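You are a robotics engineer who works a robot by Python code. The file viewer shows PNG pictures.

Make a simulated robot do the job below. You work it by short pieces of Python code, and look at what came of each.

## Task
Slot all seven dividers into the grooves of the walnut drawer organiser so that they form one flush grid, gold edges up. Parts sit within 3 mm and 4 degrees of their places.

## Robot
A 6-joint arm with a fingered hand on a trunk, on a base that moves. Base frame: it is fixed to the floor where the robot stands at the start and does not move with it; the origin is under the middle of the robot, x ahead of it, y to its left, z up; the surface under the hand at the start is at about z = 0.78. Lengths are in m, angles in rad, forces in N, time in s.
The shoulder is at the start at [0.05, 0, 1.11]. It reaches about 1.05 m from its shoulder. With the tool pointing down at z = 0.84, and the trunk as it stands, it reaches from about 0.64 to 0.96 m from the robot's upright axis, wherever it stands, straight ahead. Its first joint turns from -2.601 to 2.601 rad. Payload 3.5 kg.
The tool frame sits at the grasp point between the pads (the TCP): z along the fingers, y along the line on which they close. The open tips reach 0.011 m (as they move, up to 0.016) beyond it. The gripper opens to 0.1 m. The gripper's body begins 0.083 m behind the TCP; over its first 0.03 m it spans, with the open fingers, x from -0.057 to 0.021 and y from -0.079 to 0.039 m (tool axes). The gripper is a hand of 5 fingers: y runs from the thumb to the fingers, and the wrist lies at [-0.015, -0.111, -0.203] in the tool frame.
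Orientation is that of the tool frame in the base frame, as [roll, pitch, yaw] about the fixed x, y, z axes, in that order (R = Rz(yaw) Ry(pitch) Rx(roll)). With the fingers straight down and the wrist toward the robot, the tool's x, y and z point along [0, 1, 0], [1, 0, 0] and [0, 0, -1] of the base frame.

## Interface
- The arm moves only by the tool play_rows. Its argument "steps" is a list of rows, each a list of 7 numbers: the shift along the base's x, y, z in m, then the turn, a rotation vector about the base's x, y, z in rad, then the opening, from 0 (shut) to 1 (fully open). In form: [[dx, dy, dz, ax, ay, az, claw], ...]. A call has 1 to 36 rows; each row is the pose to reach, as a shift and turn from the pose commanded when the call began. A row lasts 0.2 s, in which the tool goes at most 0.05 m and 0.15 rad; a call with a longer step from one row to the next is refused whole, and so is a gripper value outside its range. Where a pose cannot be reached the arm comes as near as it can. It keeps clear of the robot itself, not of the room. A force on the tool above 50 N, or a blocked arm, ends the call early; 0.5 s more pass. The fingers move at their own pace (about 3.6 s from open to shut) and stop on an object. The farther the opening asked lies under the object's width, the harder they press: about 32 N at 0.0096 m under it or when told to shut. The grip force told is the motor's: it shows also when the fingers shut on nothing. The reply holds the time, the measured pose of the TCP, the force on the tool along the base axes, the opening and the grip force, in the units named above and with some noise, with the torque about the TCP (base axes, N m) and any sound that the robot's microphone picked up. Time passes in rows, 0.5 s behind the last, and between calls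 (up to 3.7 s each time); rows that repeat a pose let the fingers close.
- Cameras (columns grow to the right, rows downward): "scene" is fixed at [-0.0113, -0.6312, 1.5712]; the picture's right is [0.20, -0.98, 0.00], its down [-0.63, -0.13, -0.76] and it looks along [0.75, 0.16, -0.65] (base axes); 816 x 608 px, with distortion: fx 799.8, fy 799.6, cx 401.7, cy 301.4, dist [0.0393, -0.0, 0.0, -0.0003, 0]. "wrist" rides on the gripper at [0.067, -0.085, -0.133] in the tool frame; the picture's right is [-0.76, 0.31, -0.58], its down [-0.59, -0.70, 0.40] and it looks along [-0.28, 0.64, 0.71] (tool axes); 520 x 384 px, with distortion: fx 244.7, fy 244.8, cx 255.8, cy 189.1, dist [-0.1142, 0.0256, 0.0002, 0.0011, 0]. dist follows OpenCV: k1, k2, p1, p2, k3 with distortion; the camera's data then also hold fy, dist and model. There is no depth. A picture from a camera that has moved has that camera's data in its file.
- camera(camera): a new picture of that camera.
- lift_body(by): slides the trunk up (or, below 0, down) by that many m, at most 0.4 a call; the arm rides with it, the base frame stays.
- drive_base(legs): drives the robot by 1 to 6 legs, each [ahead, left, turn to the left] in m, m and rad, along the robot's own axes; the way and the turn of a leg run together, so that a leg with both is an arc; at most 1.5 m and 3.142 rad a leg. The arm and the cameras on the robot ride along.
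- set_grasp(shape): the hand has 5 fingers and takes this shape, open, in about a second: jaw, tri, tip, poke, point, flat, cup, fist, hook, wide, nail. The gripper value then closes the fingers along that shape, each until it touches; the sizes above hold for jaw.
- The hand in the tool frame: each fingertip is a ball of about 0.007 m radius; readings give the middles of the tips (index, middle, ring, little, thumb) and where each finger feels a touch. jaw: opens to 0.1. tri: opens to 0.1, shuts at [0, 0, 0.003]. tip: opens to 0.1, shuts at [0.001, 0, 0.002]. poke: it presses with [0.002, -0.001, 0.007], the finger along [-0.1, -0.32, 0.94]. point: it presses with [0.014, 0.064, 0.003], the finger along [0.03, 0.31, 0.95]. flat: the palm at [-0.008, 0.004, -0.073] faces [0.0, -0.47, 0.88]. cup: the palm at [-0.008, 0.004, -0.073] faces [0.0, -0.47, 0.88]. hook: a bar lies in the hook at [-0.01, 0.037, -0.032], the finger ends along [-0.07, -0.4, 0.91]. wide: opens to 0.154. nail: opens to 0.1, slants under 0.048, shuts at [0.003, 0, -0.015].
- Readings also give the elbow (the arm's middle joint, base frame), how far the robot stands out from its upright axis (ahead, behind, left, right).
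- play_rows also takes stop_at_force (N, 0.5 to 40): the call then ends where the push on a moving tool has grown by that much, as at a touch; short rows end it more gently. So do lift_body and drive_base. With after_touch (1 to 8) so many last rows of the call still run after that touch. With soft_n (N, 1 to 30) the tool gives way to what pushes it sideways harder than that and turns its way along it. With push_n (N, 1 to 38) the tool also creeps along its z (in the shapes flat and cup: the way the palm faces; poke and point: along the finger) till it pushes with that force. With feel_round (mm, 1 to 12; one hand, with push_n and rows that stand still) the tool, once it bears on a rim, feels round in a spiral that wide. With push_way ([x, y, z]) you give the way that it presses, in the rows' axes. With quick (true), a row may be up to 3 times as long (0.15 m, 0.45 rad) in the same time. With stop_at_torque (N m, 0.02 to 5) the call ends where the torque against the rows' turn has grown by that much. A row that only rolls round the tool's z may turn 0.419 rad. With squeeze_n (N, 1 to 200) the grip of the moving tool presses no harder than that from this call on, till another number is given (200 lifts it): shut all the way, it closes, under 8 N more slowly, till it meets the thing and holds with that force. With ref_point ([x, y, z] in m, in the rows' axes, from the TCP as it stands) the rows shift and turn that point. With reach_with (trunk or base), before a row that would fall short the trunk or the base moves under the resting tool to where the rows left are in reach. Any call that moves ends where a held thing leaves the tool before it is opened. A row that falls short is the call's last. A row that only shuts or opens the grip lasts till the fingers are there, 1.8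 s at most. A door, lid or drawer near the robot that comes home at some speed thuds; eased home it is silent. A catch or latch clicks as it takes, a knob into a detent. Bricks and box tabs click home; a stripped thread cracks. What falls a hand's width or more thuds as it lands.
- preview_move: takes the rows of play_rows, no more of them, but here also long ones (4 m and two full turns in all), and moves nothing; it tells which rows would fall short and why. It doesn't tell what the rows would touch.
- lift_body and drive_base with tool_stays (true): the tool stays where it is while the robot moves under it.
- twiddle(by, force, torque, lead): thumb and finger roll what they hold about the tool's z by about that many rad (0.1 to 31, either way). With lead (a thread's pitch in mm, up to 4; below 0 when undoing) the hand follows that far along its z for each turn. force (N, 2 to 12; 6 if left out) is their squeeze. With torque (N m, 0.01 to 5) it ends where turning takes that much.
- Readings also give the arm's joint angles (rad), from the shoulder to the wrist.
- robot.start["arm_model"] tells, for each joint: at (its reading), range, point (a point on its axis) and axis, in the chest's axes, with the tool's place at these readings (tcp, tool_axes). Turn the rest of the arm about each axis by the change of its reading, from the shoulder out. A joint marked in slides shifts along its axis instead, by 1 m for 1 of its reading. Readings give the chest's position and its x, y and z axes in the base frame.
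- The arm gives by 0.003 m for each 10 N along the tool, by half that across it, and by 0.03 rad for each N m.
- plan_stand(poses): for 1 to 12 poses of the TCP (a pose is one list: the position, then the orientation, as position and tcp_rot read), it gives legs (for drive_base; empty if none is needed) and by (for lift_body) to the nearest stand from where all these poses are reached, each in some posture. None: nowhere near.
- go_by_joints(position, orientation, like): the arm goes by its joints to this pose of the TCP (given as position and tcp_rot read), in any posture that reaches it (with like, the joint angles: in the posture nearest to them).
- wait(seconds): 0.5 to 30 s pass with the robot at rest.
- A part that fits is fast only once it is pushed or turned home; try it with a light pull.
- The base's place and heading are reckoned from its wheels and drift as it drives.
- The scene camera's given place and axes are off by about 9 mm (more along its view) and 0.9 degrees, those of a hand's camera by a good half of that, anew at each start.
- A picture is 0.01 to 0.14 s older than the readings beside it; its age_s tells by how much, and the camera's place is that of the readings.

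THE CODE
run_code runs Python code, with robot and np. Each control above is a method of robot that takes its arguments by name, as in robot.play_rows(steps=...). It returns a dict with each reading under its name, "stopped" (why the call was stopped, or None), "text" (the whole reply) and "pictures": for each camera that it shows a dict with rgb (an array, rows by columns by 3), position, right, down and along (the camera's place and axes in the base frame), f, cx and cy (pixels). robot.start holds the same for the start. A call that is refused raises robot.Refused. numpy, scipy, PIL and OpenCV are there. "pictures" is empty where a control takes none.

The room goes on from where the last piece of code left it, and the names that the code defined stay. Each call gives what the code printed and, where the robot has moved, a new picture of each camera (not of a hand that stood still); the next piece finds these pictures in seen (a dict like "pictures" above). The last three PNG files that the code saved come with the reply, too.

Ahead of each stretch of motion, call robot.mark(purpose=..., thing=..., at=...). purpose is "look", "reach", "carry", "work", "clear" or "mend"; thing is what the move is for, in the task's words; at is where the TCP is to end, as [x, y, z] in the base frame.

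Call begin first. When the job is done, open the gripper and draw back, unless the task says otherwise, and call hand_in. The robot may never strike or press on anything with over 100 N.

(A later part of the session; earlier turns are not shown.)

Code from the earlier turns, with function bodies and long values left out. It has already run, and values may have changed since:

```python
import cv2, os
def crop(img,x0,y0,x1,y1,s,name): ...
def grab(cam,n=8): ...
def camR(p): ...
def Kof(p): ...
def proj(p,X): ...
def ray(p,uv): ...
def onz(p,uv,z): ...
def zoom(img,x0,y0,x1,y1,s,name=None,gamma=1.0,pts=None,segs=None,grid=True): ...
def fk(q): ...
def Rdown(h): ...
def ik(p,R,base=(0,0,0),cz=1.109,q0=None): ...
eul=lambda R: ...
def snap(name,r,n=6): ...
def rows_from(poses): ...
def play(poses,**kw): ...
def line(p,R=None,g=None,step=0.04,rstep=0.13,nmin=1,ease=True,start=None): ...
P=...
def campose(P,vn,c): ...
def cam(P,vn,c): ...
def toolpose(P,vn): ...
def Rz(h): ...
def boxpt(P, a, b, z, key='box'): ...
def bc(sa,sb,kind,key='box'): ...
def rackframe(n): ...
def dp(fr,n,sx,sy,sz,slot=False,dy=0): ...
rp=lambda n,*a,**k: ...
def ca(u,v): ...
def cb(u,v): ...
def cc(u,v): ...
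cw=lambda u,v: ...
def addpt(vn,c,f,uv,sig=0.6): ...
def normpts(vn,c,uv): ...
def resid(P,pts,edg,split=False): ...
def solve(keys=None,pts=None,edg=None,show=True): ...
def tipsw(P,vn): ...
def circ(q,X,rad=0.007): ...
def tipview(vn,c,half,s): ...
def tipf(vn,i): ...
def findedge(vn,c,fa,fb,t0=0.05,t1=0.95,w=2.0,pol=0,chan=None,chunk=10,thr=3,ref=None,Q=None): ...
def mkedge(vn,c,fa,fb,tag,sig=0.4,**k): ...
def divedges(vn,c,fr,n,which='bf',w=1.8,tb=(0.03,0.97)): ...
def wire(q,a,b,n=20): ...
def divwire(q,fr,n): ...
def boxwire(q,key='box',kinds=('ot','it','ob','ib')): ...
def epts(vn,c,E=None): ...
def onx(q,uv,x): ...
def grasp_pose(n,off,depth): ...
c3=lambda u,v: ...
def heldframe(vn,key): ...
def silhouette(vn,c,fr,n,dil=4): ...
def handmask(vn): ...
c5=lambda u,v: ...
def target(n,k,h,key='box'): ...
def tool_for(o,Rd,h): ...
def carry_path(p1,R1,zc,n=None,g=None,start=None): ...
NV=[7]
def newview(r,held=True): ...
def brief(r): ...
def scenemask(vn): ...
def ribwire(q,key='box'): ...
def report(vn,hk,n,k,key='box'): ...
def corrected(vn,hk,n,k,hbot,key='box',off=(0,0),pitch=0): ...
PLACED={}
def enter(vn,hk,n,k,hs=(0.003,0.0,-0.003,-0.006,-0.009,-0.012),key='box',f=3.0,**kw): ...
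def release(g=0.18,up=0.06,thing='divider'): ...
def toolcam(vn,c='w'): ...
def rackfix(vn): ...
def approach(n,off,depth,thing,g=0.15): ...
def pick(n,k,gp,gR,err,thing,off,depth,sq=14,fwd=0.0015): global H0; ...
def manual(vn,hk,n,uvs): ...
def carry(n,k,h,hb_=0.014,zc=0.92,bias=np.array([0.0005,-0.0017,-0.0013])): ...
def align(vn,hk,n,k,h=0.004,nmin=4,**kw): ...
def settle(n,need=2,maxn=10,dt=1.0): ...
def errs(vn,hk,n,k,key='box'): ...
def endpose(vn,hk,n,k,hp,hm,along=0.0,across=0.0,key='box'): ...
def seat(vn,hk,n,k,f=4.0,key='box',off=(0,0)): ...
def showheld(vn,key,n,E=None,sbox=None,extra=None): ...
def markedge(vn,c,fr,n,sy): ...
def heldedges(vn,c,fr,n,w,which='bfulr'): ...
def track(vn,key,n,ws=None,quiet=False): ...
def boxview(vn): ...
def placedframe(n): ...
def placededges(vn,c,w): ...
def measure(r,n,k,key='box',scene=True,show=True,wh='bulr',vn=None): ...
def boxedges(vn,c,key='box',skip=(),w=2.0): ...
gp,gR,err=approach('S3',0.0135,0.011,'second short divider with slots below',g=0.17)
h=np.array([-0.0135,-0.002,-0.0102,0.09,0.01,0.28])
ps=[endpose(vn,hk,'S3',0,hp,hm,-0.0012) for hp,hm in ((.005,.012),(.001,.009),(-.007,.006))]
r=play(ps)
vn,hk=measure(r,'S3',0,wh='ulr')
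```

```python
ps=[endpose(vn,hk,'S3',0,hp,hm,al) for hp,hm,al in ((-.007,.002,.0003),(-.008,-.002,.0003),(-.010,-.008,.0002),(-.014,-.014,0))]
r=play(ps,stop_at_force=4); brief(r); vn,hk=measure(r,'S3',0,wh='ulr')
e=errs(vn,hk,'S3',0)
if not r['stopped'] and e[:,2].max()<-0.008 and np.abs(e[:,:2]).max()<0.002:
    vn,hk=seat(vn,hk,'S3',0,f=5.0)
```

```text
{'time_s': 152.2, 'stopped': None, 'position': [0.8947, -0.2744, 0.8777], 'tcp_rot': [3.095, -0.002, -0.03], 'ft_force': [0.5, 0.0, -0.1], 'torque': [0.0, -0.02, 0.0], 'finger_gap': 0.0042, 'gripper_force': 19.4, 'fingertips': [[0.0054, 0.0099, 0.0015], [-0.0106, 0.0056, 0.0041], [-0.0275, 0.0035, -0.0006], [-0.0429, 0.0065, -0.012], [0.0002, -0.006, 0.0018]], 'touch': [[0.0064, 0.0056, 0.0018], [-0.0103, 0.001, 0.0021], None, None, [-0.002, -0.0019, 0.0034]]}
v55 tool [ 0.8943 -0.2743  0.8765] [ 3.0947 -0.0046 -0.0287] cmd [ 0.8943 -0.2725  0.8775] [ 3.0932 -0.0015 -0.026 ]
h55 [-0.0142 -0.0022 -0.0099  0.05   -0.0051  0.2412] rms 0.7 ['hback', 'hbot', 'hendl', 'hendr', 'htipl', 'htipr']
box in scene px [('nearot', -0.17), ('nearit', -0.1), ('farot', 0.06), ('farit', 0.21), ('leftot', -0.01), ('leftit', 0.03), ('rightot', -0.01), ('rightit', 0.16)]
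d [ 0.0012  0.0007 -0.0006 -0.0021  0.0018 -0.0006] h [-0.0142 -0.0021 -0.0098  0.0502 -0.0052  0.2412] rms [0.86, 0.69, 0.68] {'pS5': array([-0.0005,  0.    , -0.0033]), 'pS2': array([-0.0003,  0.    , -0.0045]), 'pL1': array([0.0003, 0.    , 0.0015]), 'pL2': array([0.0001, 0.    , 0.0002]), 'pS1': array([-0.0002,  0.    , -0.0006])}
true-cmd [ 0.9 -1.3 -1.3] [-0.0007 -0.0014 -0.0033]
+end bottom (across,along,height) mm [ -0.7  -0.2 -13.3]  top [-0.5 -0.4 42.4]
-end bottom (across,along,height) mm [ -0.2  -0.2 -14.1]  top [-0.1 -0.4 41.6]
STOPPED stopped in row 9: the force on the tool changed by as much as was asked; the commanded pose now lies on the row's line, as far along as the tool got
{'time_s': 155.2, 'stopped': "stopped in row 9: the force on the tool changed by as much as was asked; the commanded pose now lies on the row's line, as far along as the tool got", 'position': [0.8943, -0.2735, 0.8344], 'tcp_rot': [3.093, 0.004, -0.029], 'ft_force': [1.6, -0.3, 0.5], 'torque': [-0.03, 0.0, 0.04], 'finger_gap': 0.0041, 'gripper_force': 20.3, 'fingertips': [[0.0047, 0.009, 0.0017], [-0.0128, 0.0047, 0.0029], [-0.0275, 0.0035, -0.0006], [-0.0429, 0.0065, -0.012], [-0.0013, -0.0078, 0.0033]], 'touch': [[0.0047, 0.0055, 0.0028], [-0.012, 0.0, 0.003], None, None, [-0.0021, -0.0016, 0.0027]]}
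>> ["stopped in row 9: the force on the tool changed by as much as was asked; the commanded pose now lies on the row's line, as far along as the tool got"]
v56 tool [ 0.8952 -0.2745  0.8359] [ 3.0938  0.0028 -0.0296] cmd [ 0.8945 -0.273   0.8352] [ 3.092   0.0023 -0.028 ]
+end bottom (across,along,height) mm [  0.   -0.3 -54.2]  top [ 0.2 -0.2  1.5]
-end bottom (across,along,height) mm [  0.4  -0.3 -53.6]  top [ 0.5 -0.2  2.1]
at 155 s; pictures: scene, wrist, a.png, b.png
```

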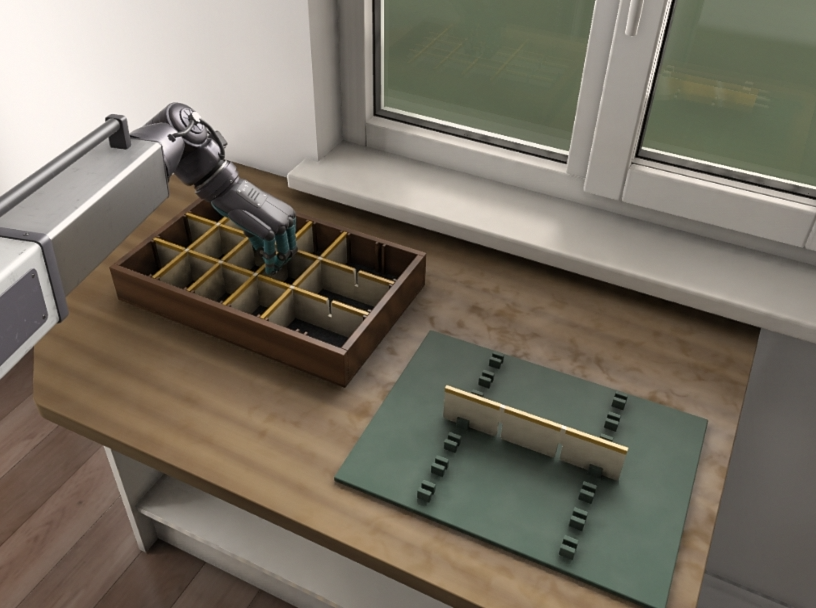

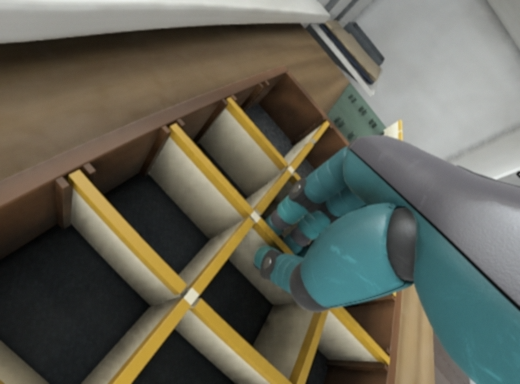

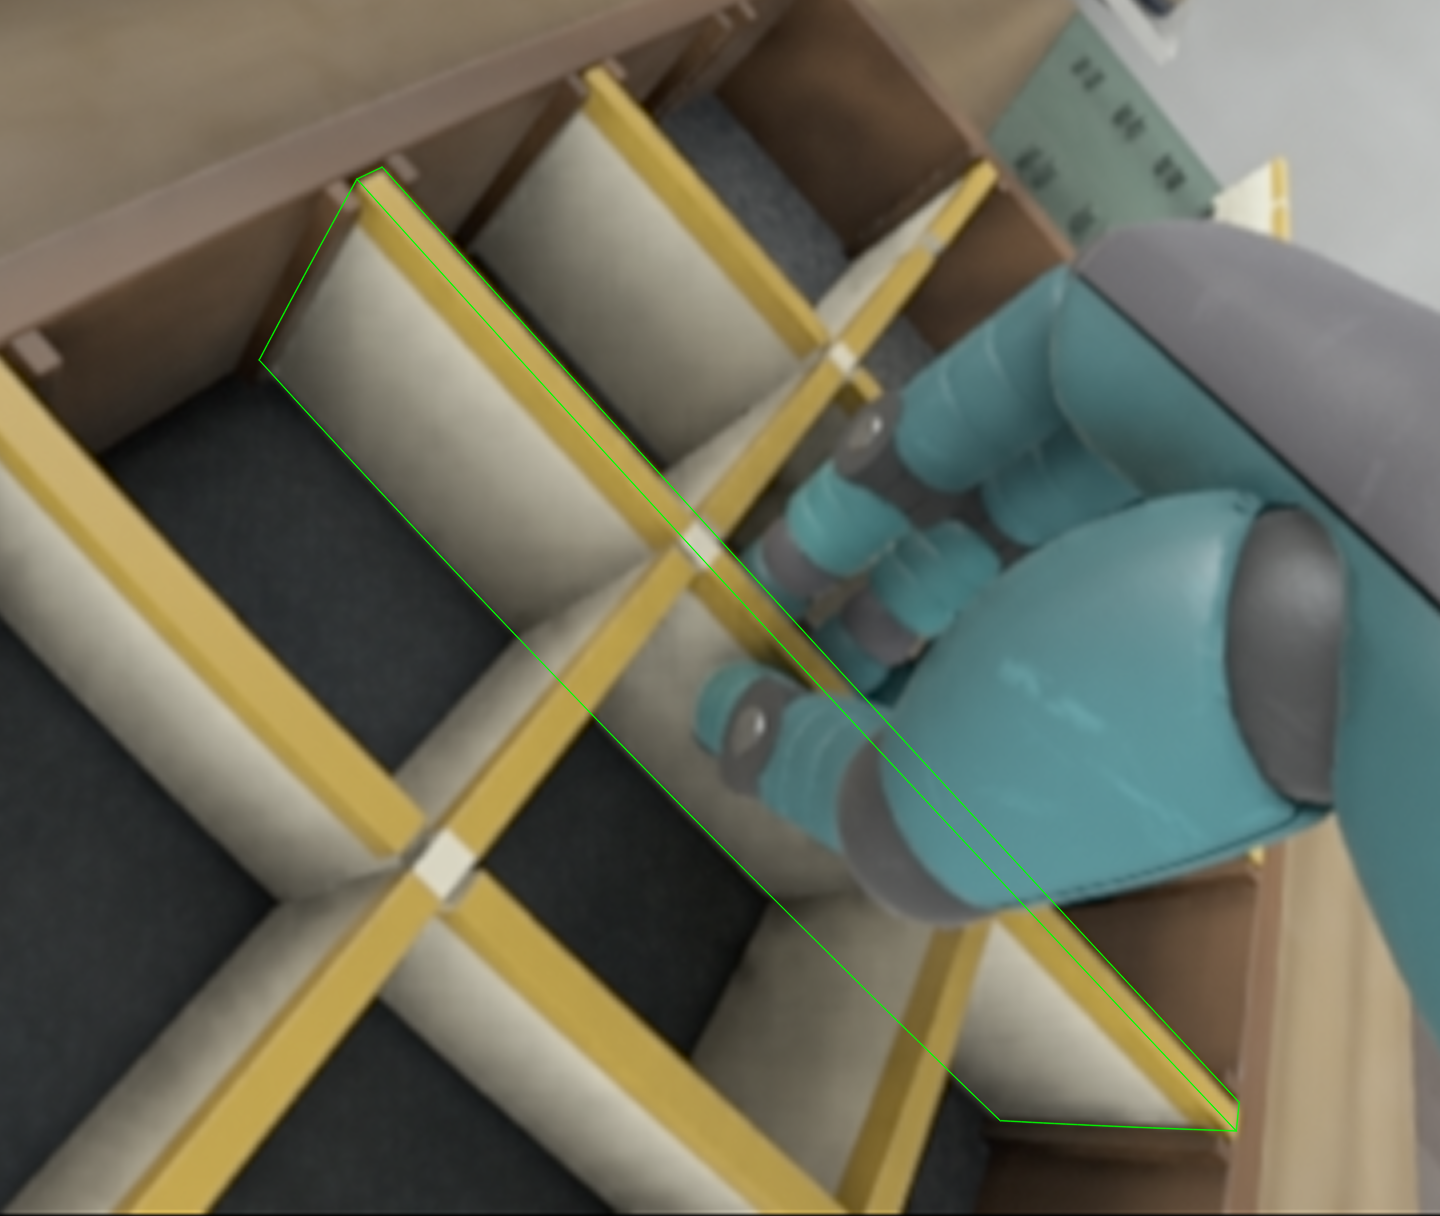

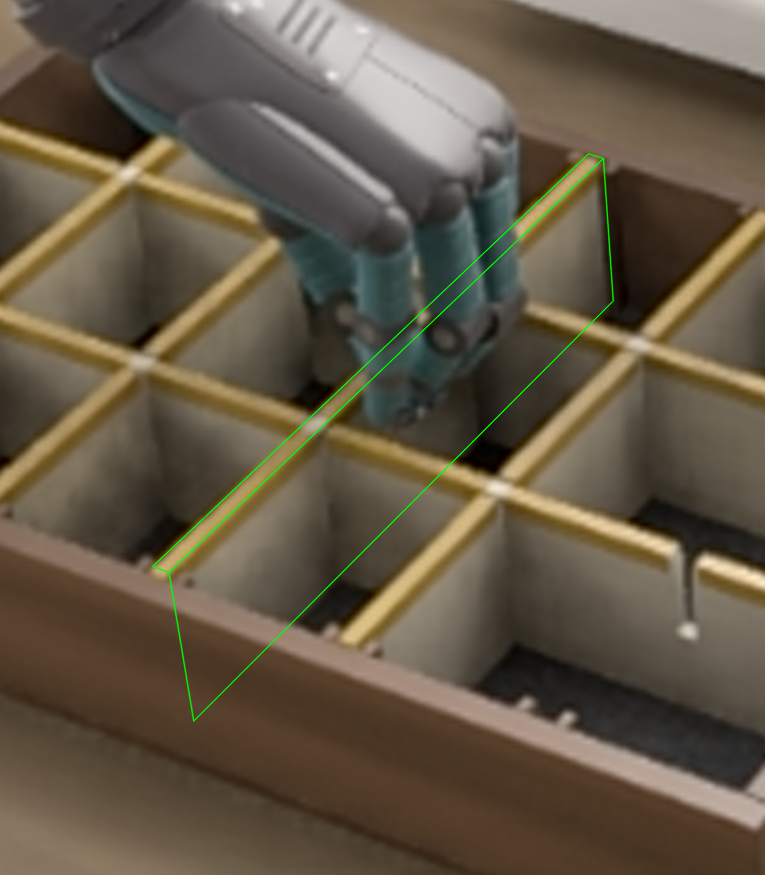

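```python
PLACED['S3']=0
r=release(g=0.17,up=0.045,thing='second short divider with slots below')
assert 'touch' not in r
gp,gR,err=approach('S4',0.0135,0.011,'last short divider',g=0.17)
boxview('v%d'%NV[0]); os.replace('b.png','c.png')
assert np.abs(err).max()<0.0035
err[2]=-0.0012
vn,hk=pick('S4',-2,gp,gR,err,'last short divider',0.0135,0.011,sq=20,fwd=0.0028)
```

```text
{'time_s': 157.4, 'stopped': None, 'position': [0.896, -0.2756, 0.8793], 'tcp_rot': [3.093, 0.004, -0.031], 'ft_force': [-0.1, -0.4, 0.0], 'torque': [-0.01, 0.0, -0.01], 'finger_gap': 0.019, 'gripper_force': 0.1, 'fingertips': [[0.0059, 0.0161, 0.0027], [-0.0117, 0.0148, 0.0033], [-0.0286, 0.0153, 0.0], [-0.0417, 0.0175, -0.0122], [0.0011, -0.0162, 0.0026]]}
{'time_s': 161.6, 'stopped': None, 'position': [0.658, -0.6628, 0.8687], 'tcp_rot': [3.135, 0.002, 1.331], 'ft_force': [1.1, -0.1, -0.7], 'torque': [0.0, 0.01, -0.01], 'finger_gap': 0.019, 'gripper_force': 0.1, 'fingertips': [[0.0059, 0.0161, 0.0027], [-0.0117, 0.0148, 0.0033], [-0.0286, 0.0153, 0.0], [-0.0417, 0.0175, -0.0122], [0.0011, -0.0162, 0.0026]]}
v57 tool [ 0.6585 -0.6627  0.8686] [3.1345 0.0007 1.3311] cmd [ 0.6579 -0.6608  0.8689] [-3.1416 -0.      1.3316]
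rms 0.14 true-cmd [ 0.7 -2.  -0.5] [-0.003  -0.0062 -0.0008]
{'time_s': 167.4, 'stopped': None, 'position': [0.6616, -0.66, 0.8355], 'tcp_rot': [3.137, 0.001, 1.328], 'ft_force': [-0.7, -0.8, 0.7], 'mean force': [-0.26, 0.01, 0.21], 'torque': [-0.02, 0.01, -0.07], 'finger_gap': 0.0, 'gripper_force': 19.9, 'fingertips': [[0.0118, 0.0025, 0.0003], [-0.0105, 0.0053, 0.0042], [-0.0273, 0.0056, -0.0005], [-0.0422, 0.011, -0.0118], [0.0011, -0.0103, 0.0036]], 'touch': [[0.0121, -0.0003, 0.001], [-0.0115, 0.0003, 0.0038], [-0.0273, -0.0005, 0.0001], None, [0.0011, -0.0049, 0.0029]]}
{'time_s': 169.3, 'stopped': None, 'position': [0.6612, -0.6604, 0.9181], 'tcp_rot': [3.135, 0.001, 1.329], 'ft_force': [-0.7, 0.5, -0.6], 'torque': [0.02, 0.04, 0.01], 'finger_gap': 0.0, 'gripper_force': 19.8, 'fingertips': [[0.0061, 0.006, 0.0019], [-0.0105, 0.0051, 0.0029], [-0.0273, 0.0049, -0.0006], [-0.0429, 0.0143, -0.0118], [0.0012, -0.0074, 0.0032]], 'touch': [[0.0058, 0.0023, 0.0021], [-0.0103, 0.0005, 0.004], [-0.0258, -0.0011, -0.0012], None, [-0.0001, -0.0041, 0.0027]]}
v58 tool [ 0.6608 -0.6595  0.9181] [3.136  0.0009 1.3312] cmd [ 0.6599 -0.6594  0.9201] [-3.1416 -0.      1.3316]
h58 [-0.0143 -0.0039 -0.0107 -0.0382 -0.0003  0.1051] rms 0.59 ['hback', 'hbot', 'hendl', 'hendr', 'htipl', 'htipr']
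at 169 s; pictures: scene, wrist, c.png, a.png, b.png
```

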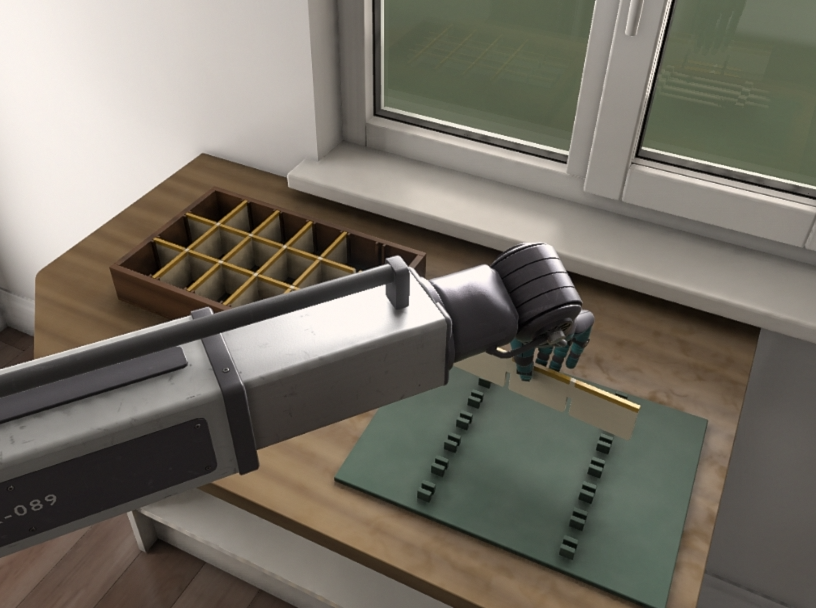

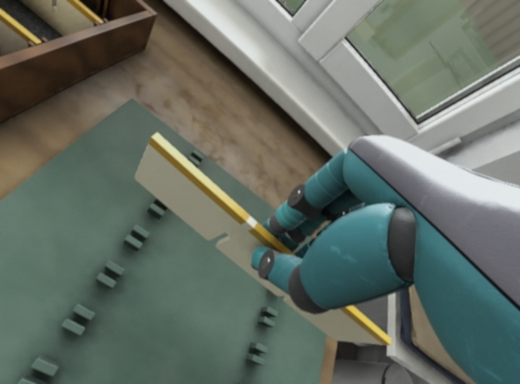

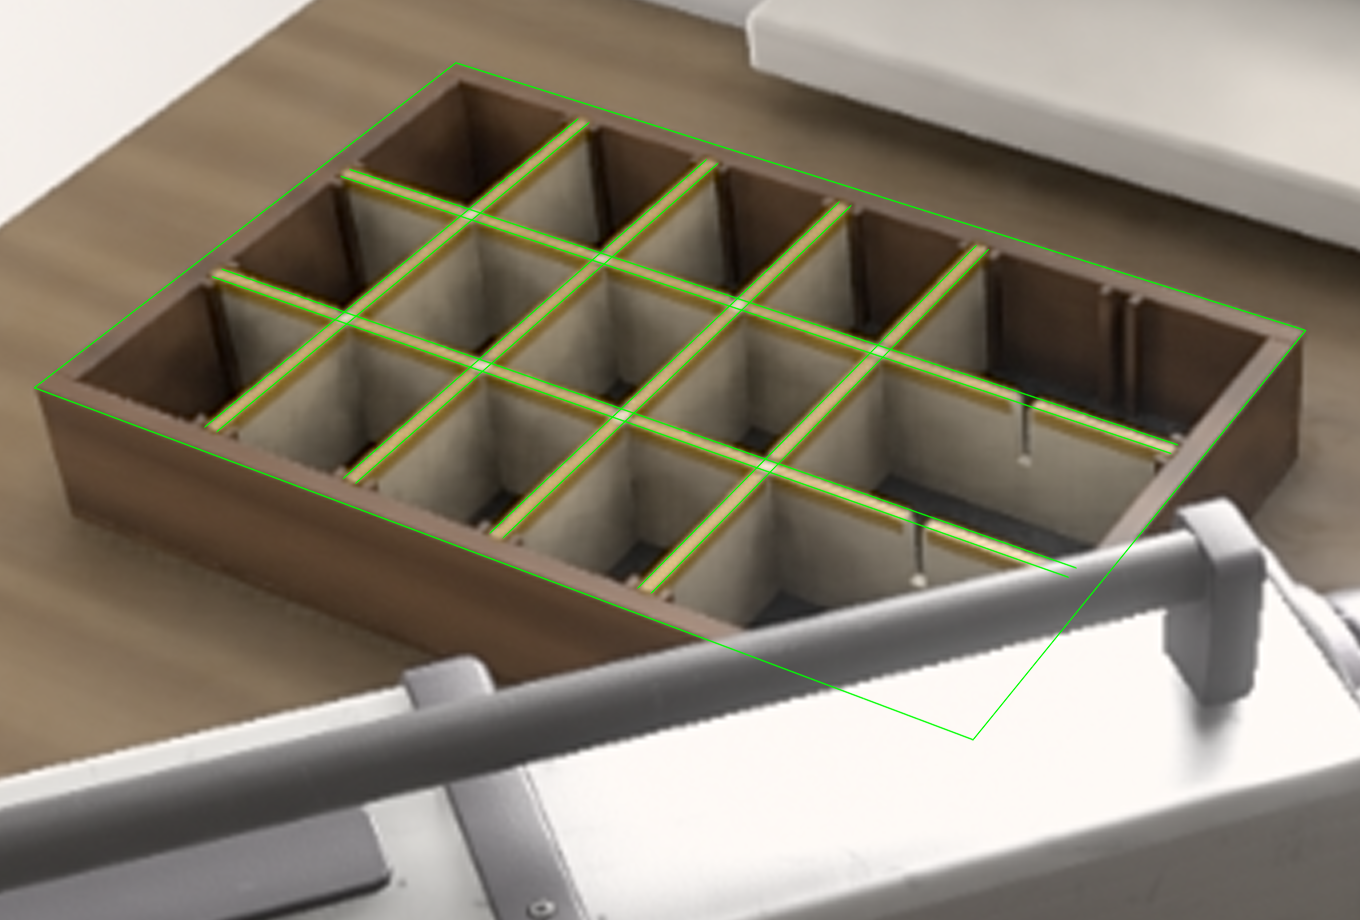

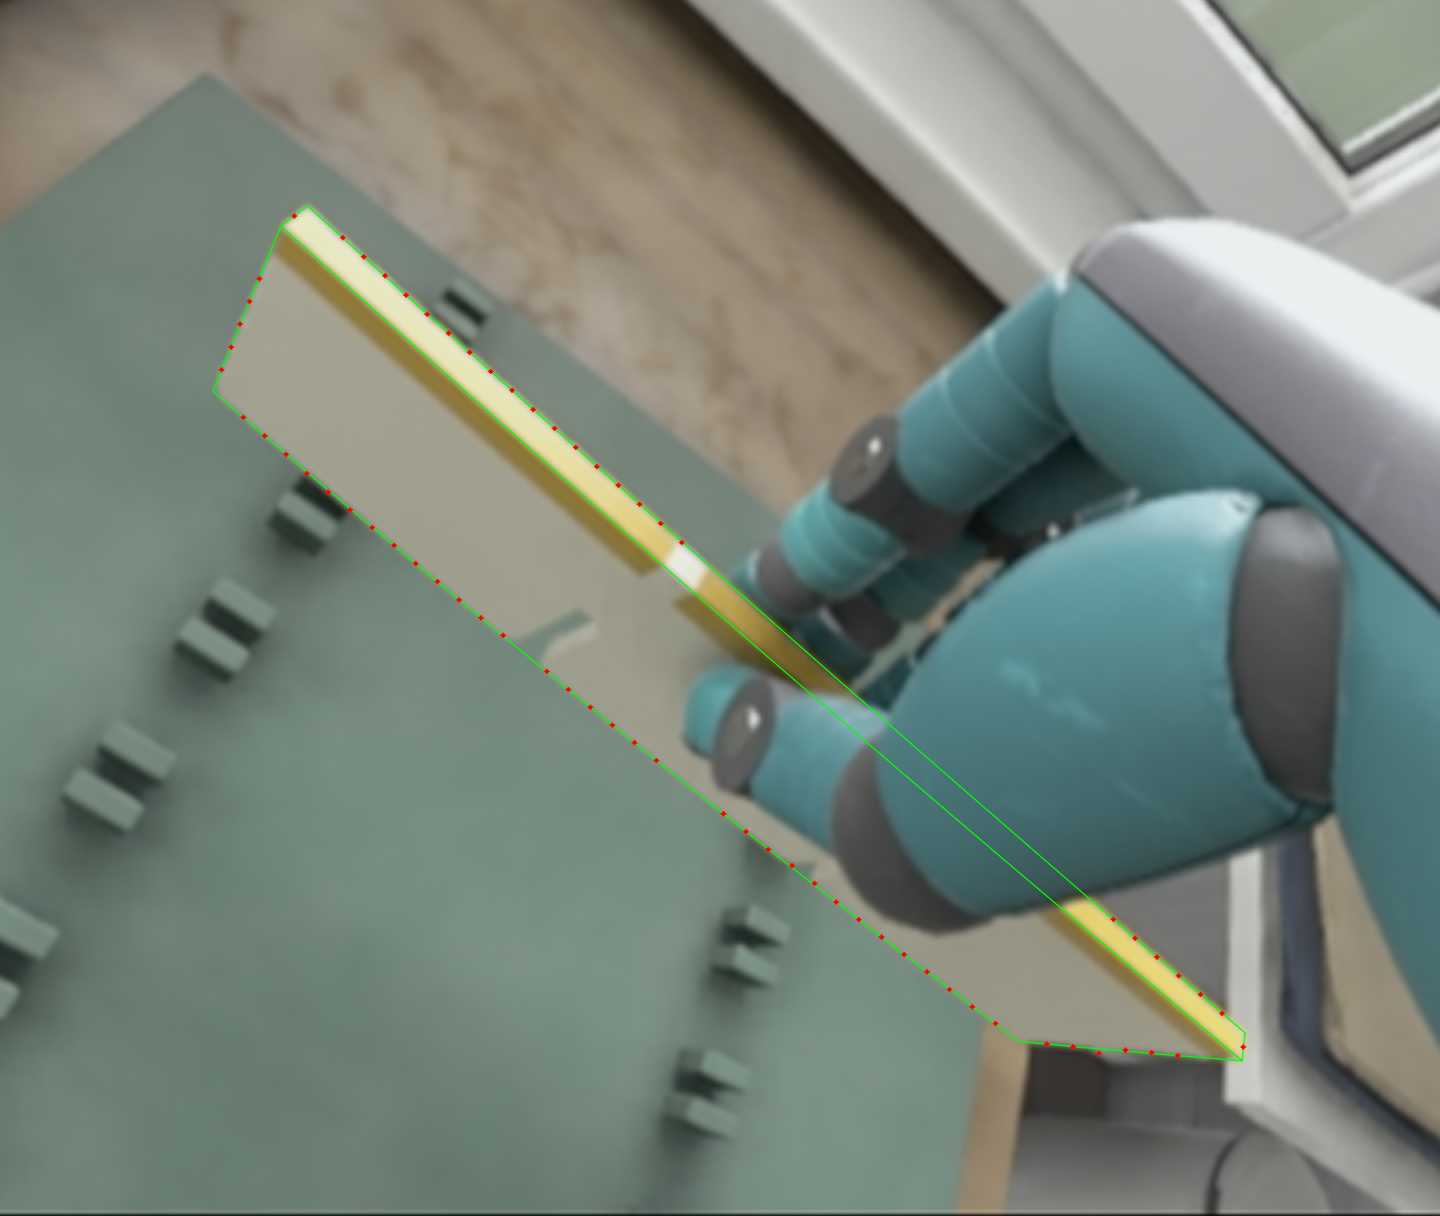

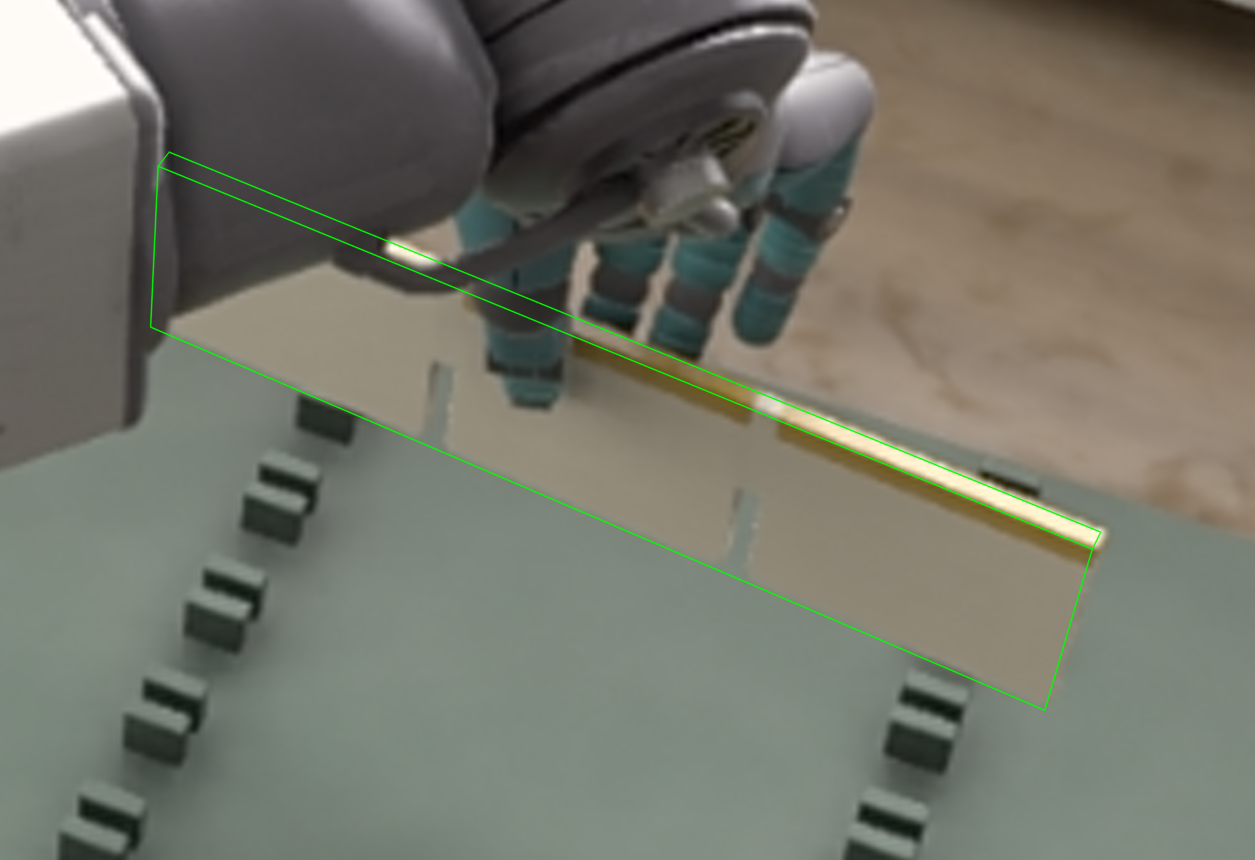

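```python
h=np.array([-0.015,-0.0045,-0.0102,-0.05,0.03,0.13])
r=carry('S4',-2,h,hb_=0.013,zc=0.922); vn,hk=measure(r,'S4',-2,wh='ulr')
```

```text
{'time_s': 173.4, 'stopped': None, 'position': [0.8622, -0.3967, 0.9028], 'tcp_rot': [-3.087, 0.027, -0.142], 'ft_force': [0.4, 0.7, -0.6], 'torque': [0.01, -0.05, 0.0], 'finger_gap': 0.0, 'gripper_force': 19.9, 'fingertips': [[0.0061, 0.006, 0.0019], [-0.0101, 0.0046, 0.0022], [-0.0276, 0.0038, -0.0011], [-0.0432, 0.016, -0.0123], [-0.0001, -0.0081, 0.0028]], 'touch': [[0.0053, 0.0026, 0.0023], [-0.0105, 0.0002, 0.0036], [-0.0259, -0.0011, -0.0015], None, [-0.0008, -0.0038, 0.0029]]}
v59 tool [ 0.8605 -0.3964  0.9031] [-3.0865  0.0275 -0.1395] cmd [ 0.8614 -0.3951  0.9031] [-3.0898  0.0267 -0.1418]
h59 [-0.0146 -0.0039 -0.0105 -0.0329 -0.006   0.1103] rms 0.5 ['hback', 'hbot', 'hendl', 'hendr', 'htipl', 'htipr']
box in scene px [('nearot', -0.18), ('nearit', -0.03), ('farot', 0.11), ('farit', 0.5), ('rightot', -0.01), ('rightit', 0.18)]
d [ 0.0012 -0.0001 -0.001  -0.0012 -0.0007 -0.0008] h [-0.0146 -0.0038 -0.0104 -0.0325 -0.0064  0.1106] rms [0.9, 0.51, 0.57] {'pS5': array([-0.0005, -0.    ,  0.0009]), 'pS2': array([-0.0003,  0.    , -0.0038]), 'pL1': array([-0.0006,  0.    , -0.0031]), 'pL2': array([-0.001 ,  0.    , -0.0009]), 'pS1': array([ 0.,  0., -0.]), 'pS3': array([-0.0002, -0.    ,  0.0001])}
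true-cmd [ 0.4 -1.5 -0.9] [ 0.0022 -0.0004  0.0014]
+end bottom (across,along,height) mm [-2.9 -1.9  9.4]  top [-2.   0.2 65.1]
-end bottom (across,along,height) mm [ 2.  -1.6 17.8]  top [ 3.   0.4 73.4]
at 173 s; pictures: scene, wrist, a.png, b.png
```

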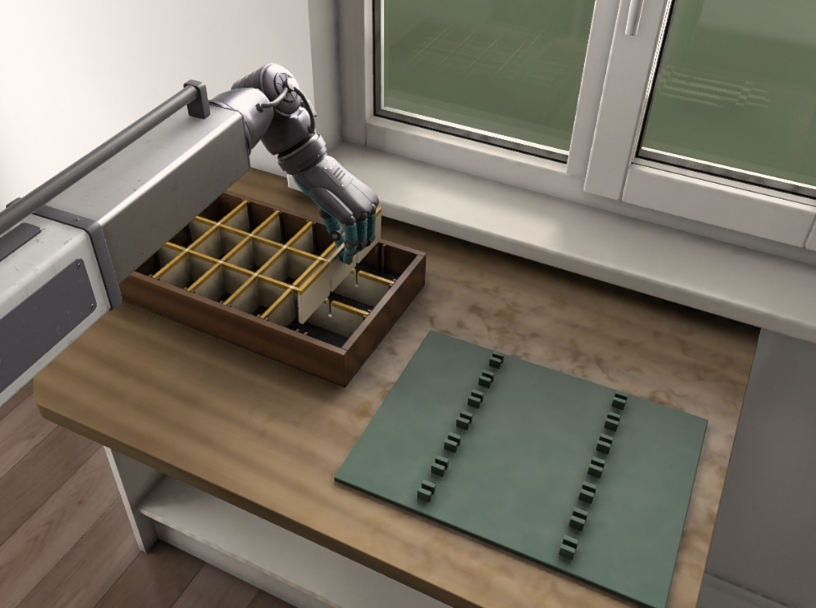

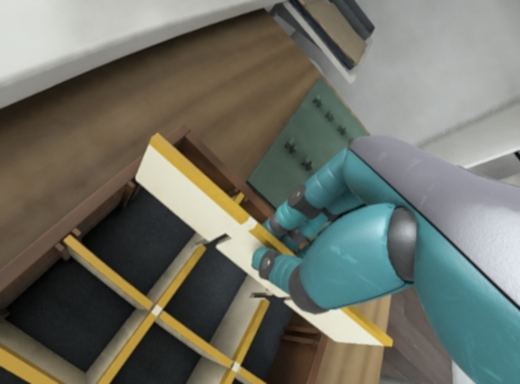

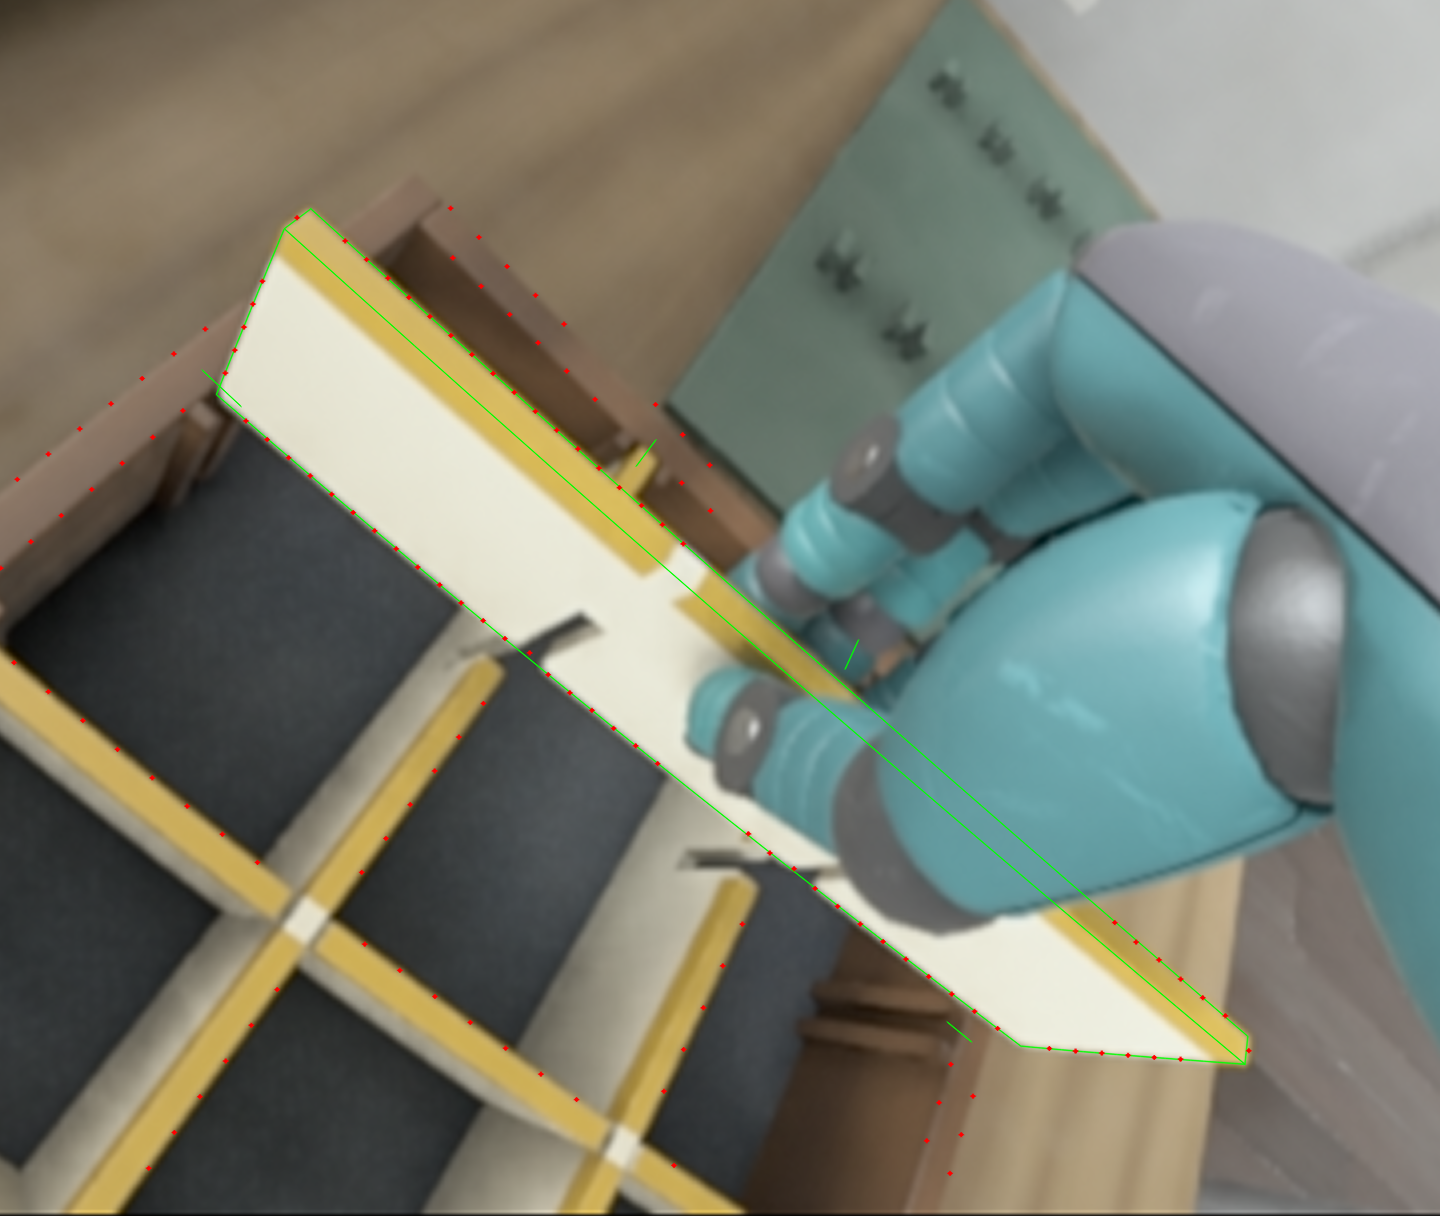

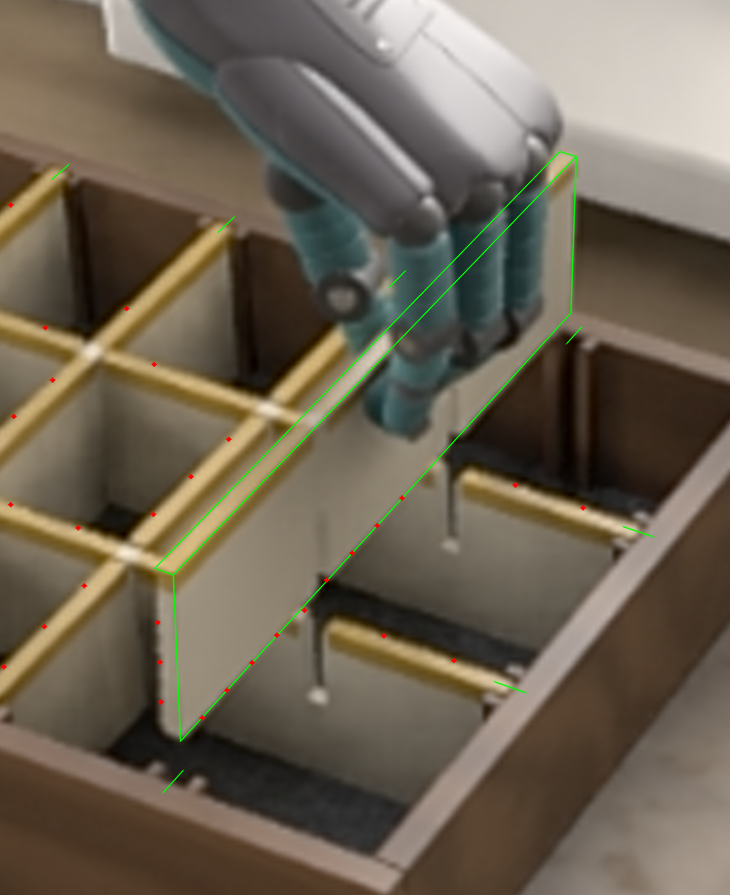

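```python
ps=[endpose(vn,hk,'S4',-2,hp,hm,-0.0012) for hp,hm in ((.005,.012),(.001,.009),(-.007,.006))]
r=play(ps); brief(r); vn,hk=measure(r,'S4',-2,wh='ulr')
```

```text
{'time_s': 174.4, 'stopped': None, 'position': [0.8636, -0.3974, 0.8879], 'tcp_rot': [-3.104, 0.045, -0.164], 'ft_force': [-0.6, 1.3, 0.1], 'torque': [0.0, -0.01, 0.0], 'finger_gap': 0.0, 'gripper_force': 20.2, 'fingertips': [[0.0061, 0.006, 0.0019], [-0.0101, 0.0046, 0.0022], [-0.0276, 0.0038, -0.0011], [-0.0432, 0.016, -0.0123], [-0.0001, -0.0081, 0.0028]], 'touch': [[0.0053, 0.0024, 0.0015], [-0.0092, -0.0005, 0.0029], [-0.0265, -0.0016, -0.0006], None, [0.0001, -0.0029, 0.0029]]}
v60 tool [ 0.8632 -0.3976  0.8873] [-3.1032  0.0454 -0.1597] cmd [ 0.8627 -0.3955  0.8886] [-3.1054  0.049  -0.1634]
h60 [-0.0147 -0.0038 -0.0105 -0.031  -0.0049  0.1092] rms 0.4 ['hback', 'hbot', 'hendl', 'hendr', 'htipl', 'htipr']
box in scene px [('nearot', -0.18), ('nearit', -0.05), ('farot', 0.11), ('farit', -0.01), ('rightot', -0.01), ('rightit', 0.17)]
d [-0.      0.0006 -0.0002 -0.0027  0.0002 -0.0008] h [-0.0146 -0.0037 -0.0103 -0.03   -0.0068  0.1105] rms [0.82, 0.41, 0.54] {'pS5': array([ 0., -0., -0.]), 'pS2': array([-0.0003,  0.    , -0.0034]), 'pL1': array([-0.0007,  0.    , -0.003 ]), 'pL2': array([-0.0009,  0.    , -0.0014]), 'pS1': array([ 0., -0., -0.]), 'pS3': array([-0.0002, -0.    ,  0.    ])}
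true-cmd [ 0.4 -1.8 -1.4] [-0.0012 -0.0037  0.0027]
+end bottom (across,along,height) mm [ 0.3 -1.1 -7.2]  top [ 0.3  1.9 48.4]
-end bottom (across,along,height) mm [ 0.6 -0.7  5. ]  top [ 0.6  2.3 60.6]
at 174 s; pictures: scene, wrist, a.png, b.png
```

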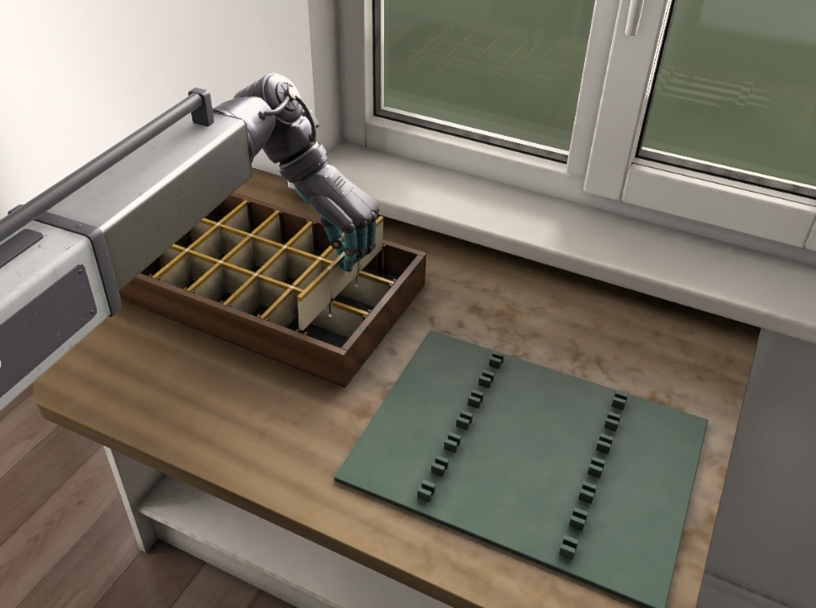

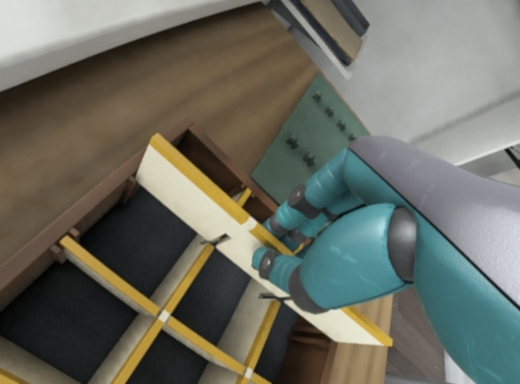

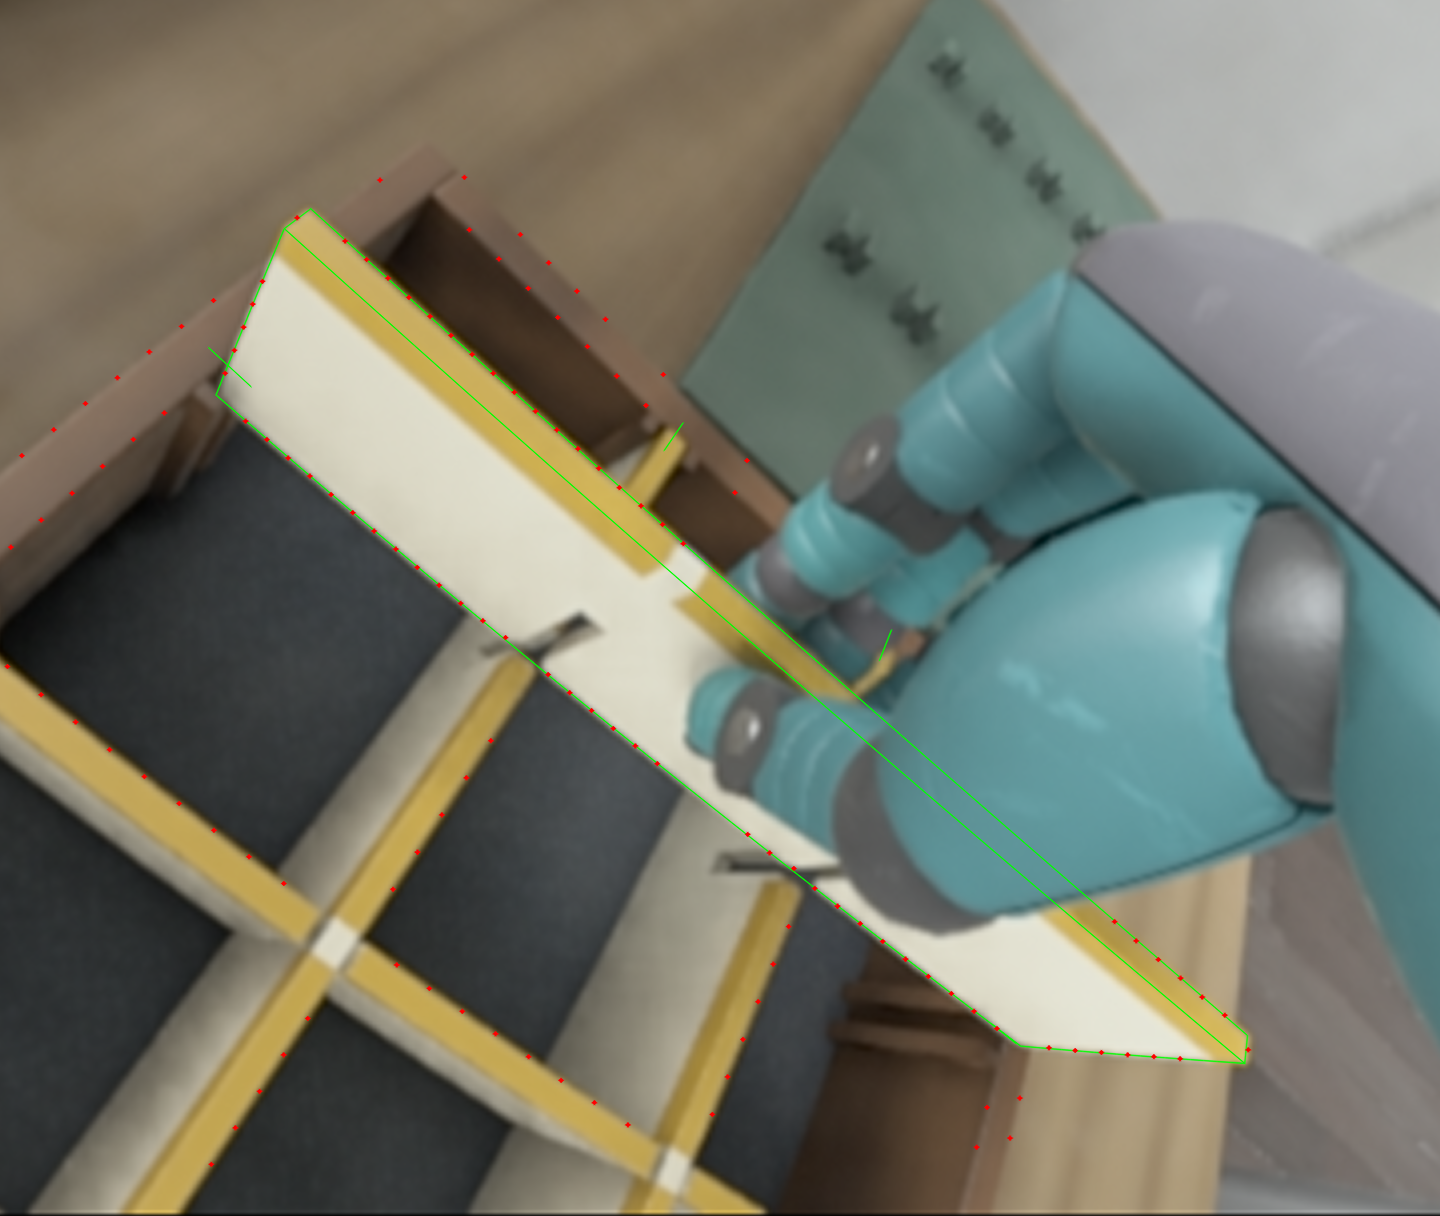

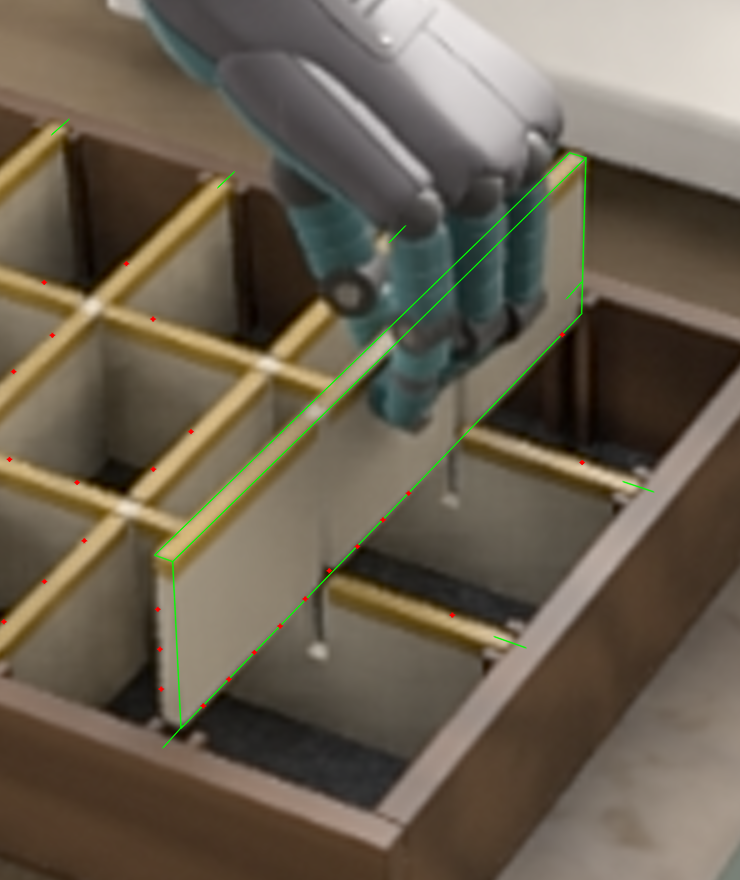

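```python
ps=[endpose(vn,hk,'S4',-2,hp,hm,al) for hp,hm,al in ((-.007,.002,.0003),(-.008,-.002,.0003),(-.010,-.008,.0002),(-.014,-.014,0))]
r=play(ps,stop_at_force=4); brief(r); vn,hk=measure(r,'S4',-2,wh='ulr')
e=errs(vn,hk,'S4',-2); print(e)
```

```text
{'time_s': 175.6, 'stopped': None, 'position': [0.8613, -0.396, 0.876], 'tcp_rot': [-3.111, -0.006, -0.161], 'ft_force': [0.8, 0.6, -0.5], 'torque': [0.0, 0.0, -0.05], 'finger_gap': 0.0, 'gripper_force': 20.2, 'fingertips': [[0.0061, 0.006, 0.0019], [-0.0096, 0.0044, 0.0035], [-0.0276, 0.0038, -0.0011], [-0.0432, 0.016, -0.0123], [-0.0001, -0.0081, 0.0028]], 'touch': [[0.0053, 0.0018, 0.0018], [-0.0089, 0.0004, 0.0048], [-0.026, -0.0008, -0.0015], None, [-0.0002, -0.0037, 0.0034]]}
v61 tool [ 0.861  -0.3962  0.8762] [-3.1096 -0.0051 -0.1626] cmd [ 0.8614 -0.3947  0.8766] [-3.1114 -0.0047 -0.1648]
h61 [-0.0147 -0.0036 -0.0104 -0.0228 -0.0078  0.1093] rms 0.53 ['hback', 'hbot', 'hendl', 'hendr', 'htipl', 'htipr']
box in scene px [('nearot', -0.18), ('nearit', -0.05), ('farot', 0.1), ('farit', -0.01), ('rightot', -0.01), ('rightit', 0.13)]
d [ 0.0004 -0.0002 -0.0009 -0.0014 -0.      0.0015] h [-0.0147 -0.0035 -0.0103 -0.0227 -0.0077  0.1093] rms [0.94, 0.54, 0.35] {'pS5': array([ 0., -0., -0.]), 'pS2': array([-0.0004,  0.    , -0.003 ]), 'pL1': array([-0.0008,  0.    , -0.0032]), 'pL2': array([-0.0011,  0.    , -0.0008]), 'pS1': array([ 0., -0., -0.]), 'pS3': array([-0.0001,  0.    , -0.0003])}
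true-cmd [ 0.1 -2.1 -1.2] [ 0.0003 -0.0007  0.0038]
+end bottom (across,along,height) mm [ -0.2  -0.5 -14.3]  top [ 0.2 -0.3 41.4]
-end bottom (across,along,height) mm [  0.3  -0.5 -13.3]  top [ 0.7 -0.3 42.4]
[[-0.0002 -0.0005 -0.0143]
 [ 0.0003 -0.0005 -0.0133]]
at 176 s; pictures: scene, wrist, a.png, b.png
```

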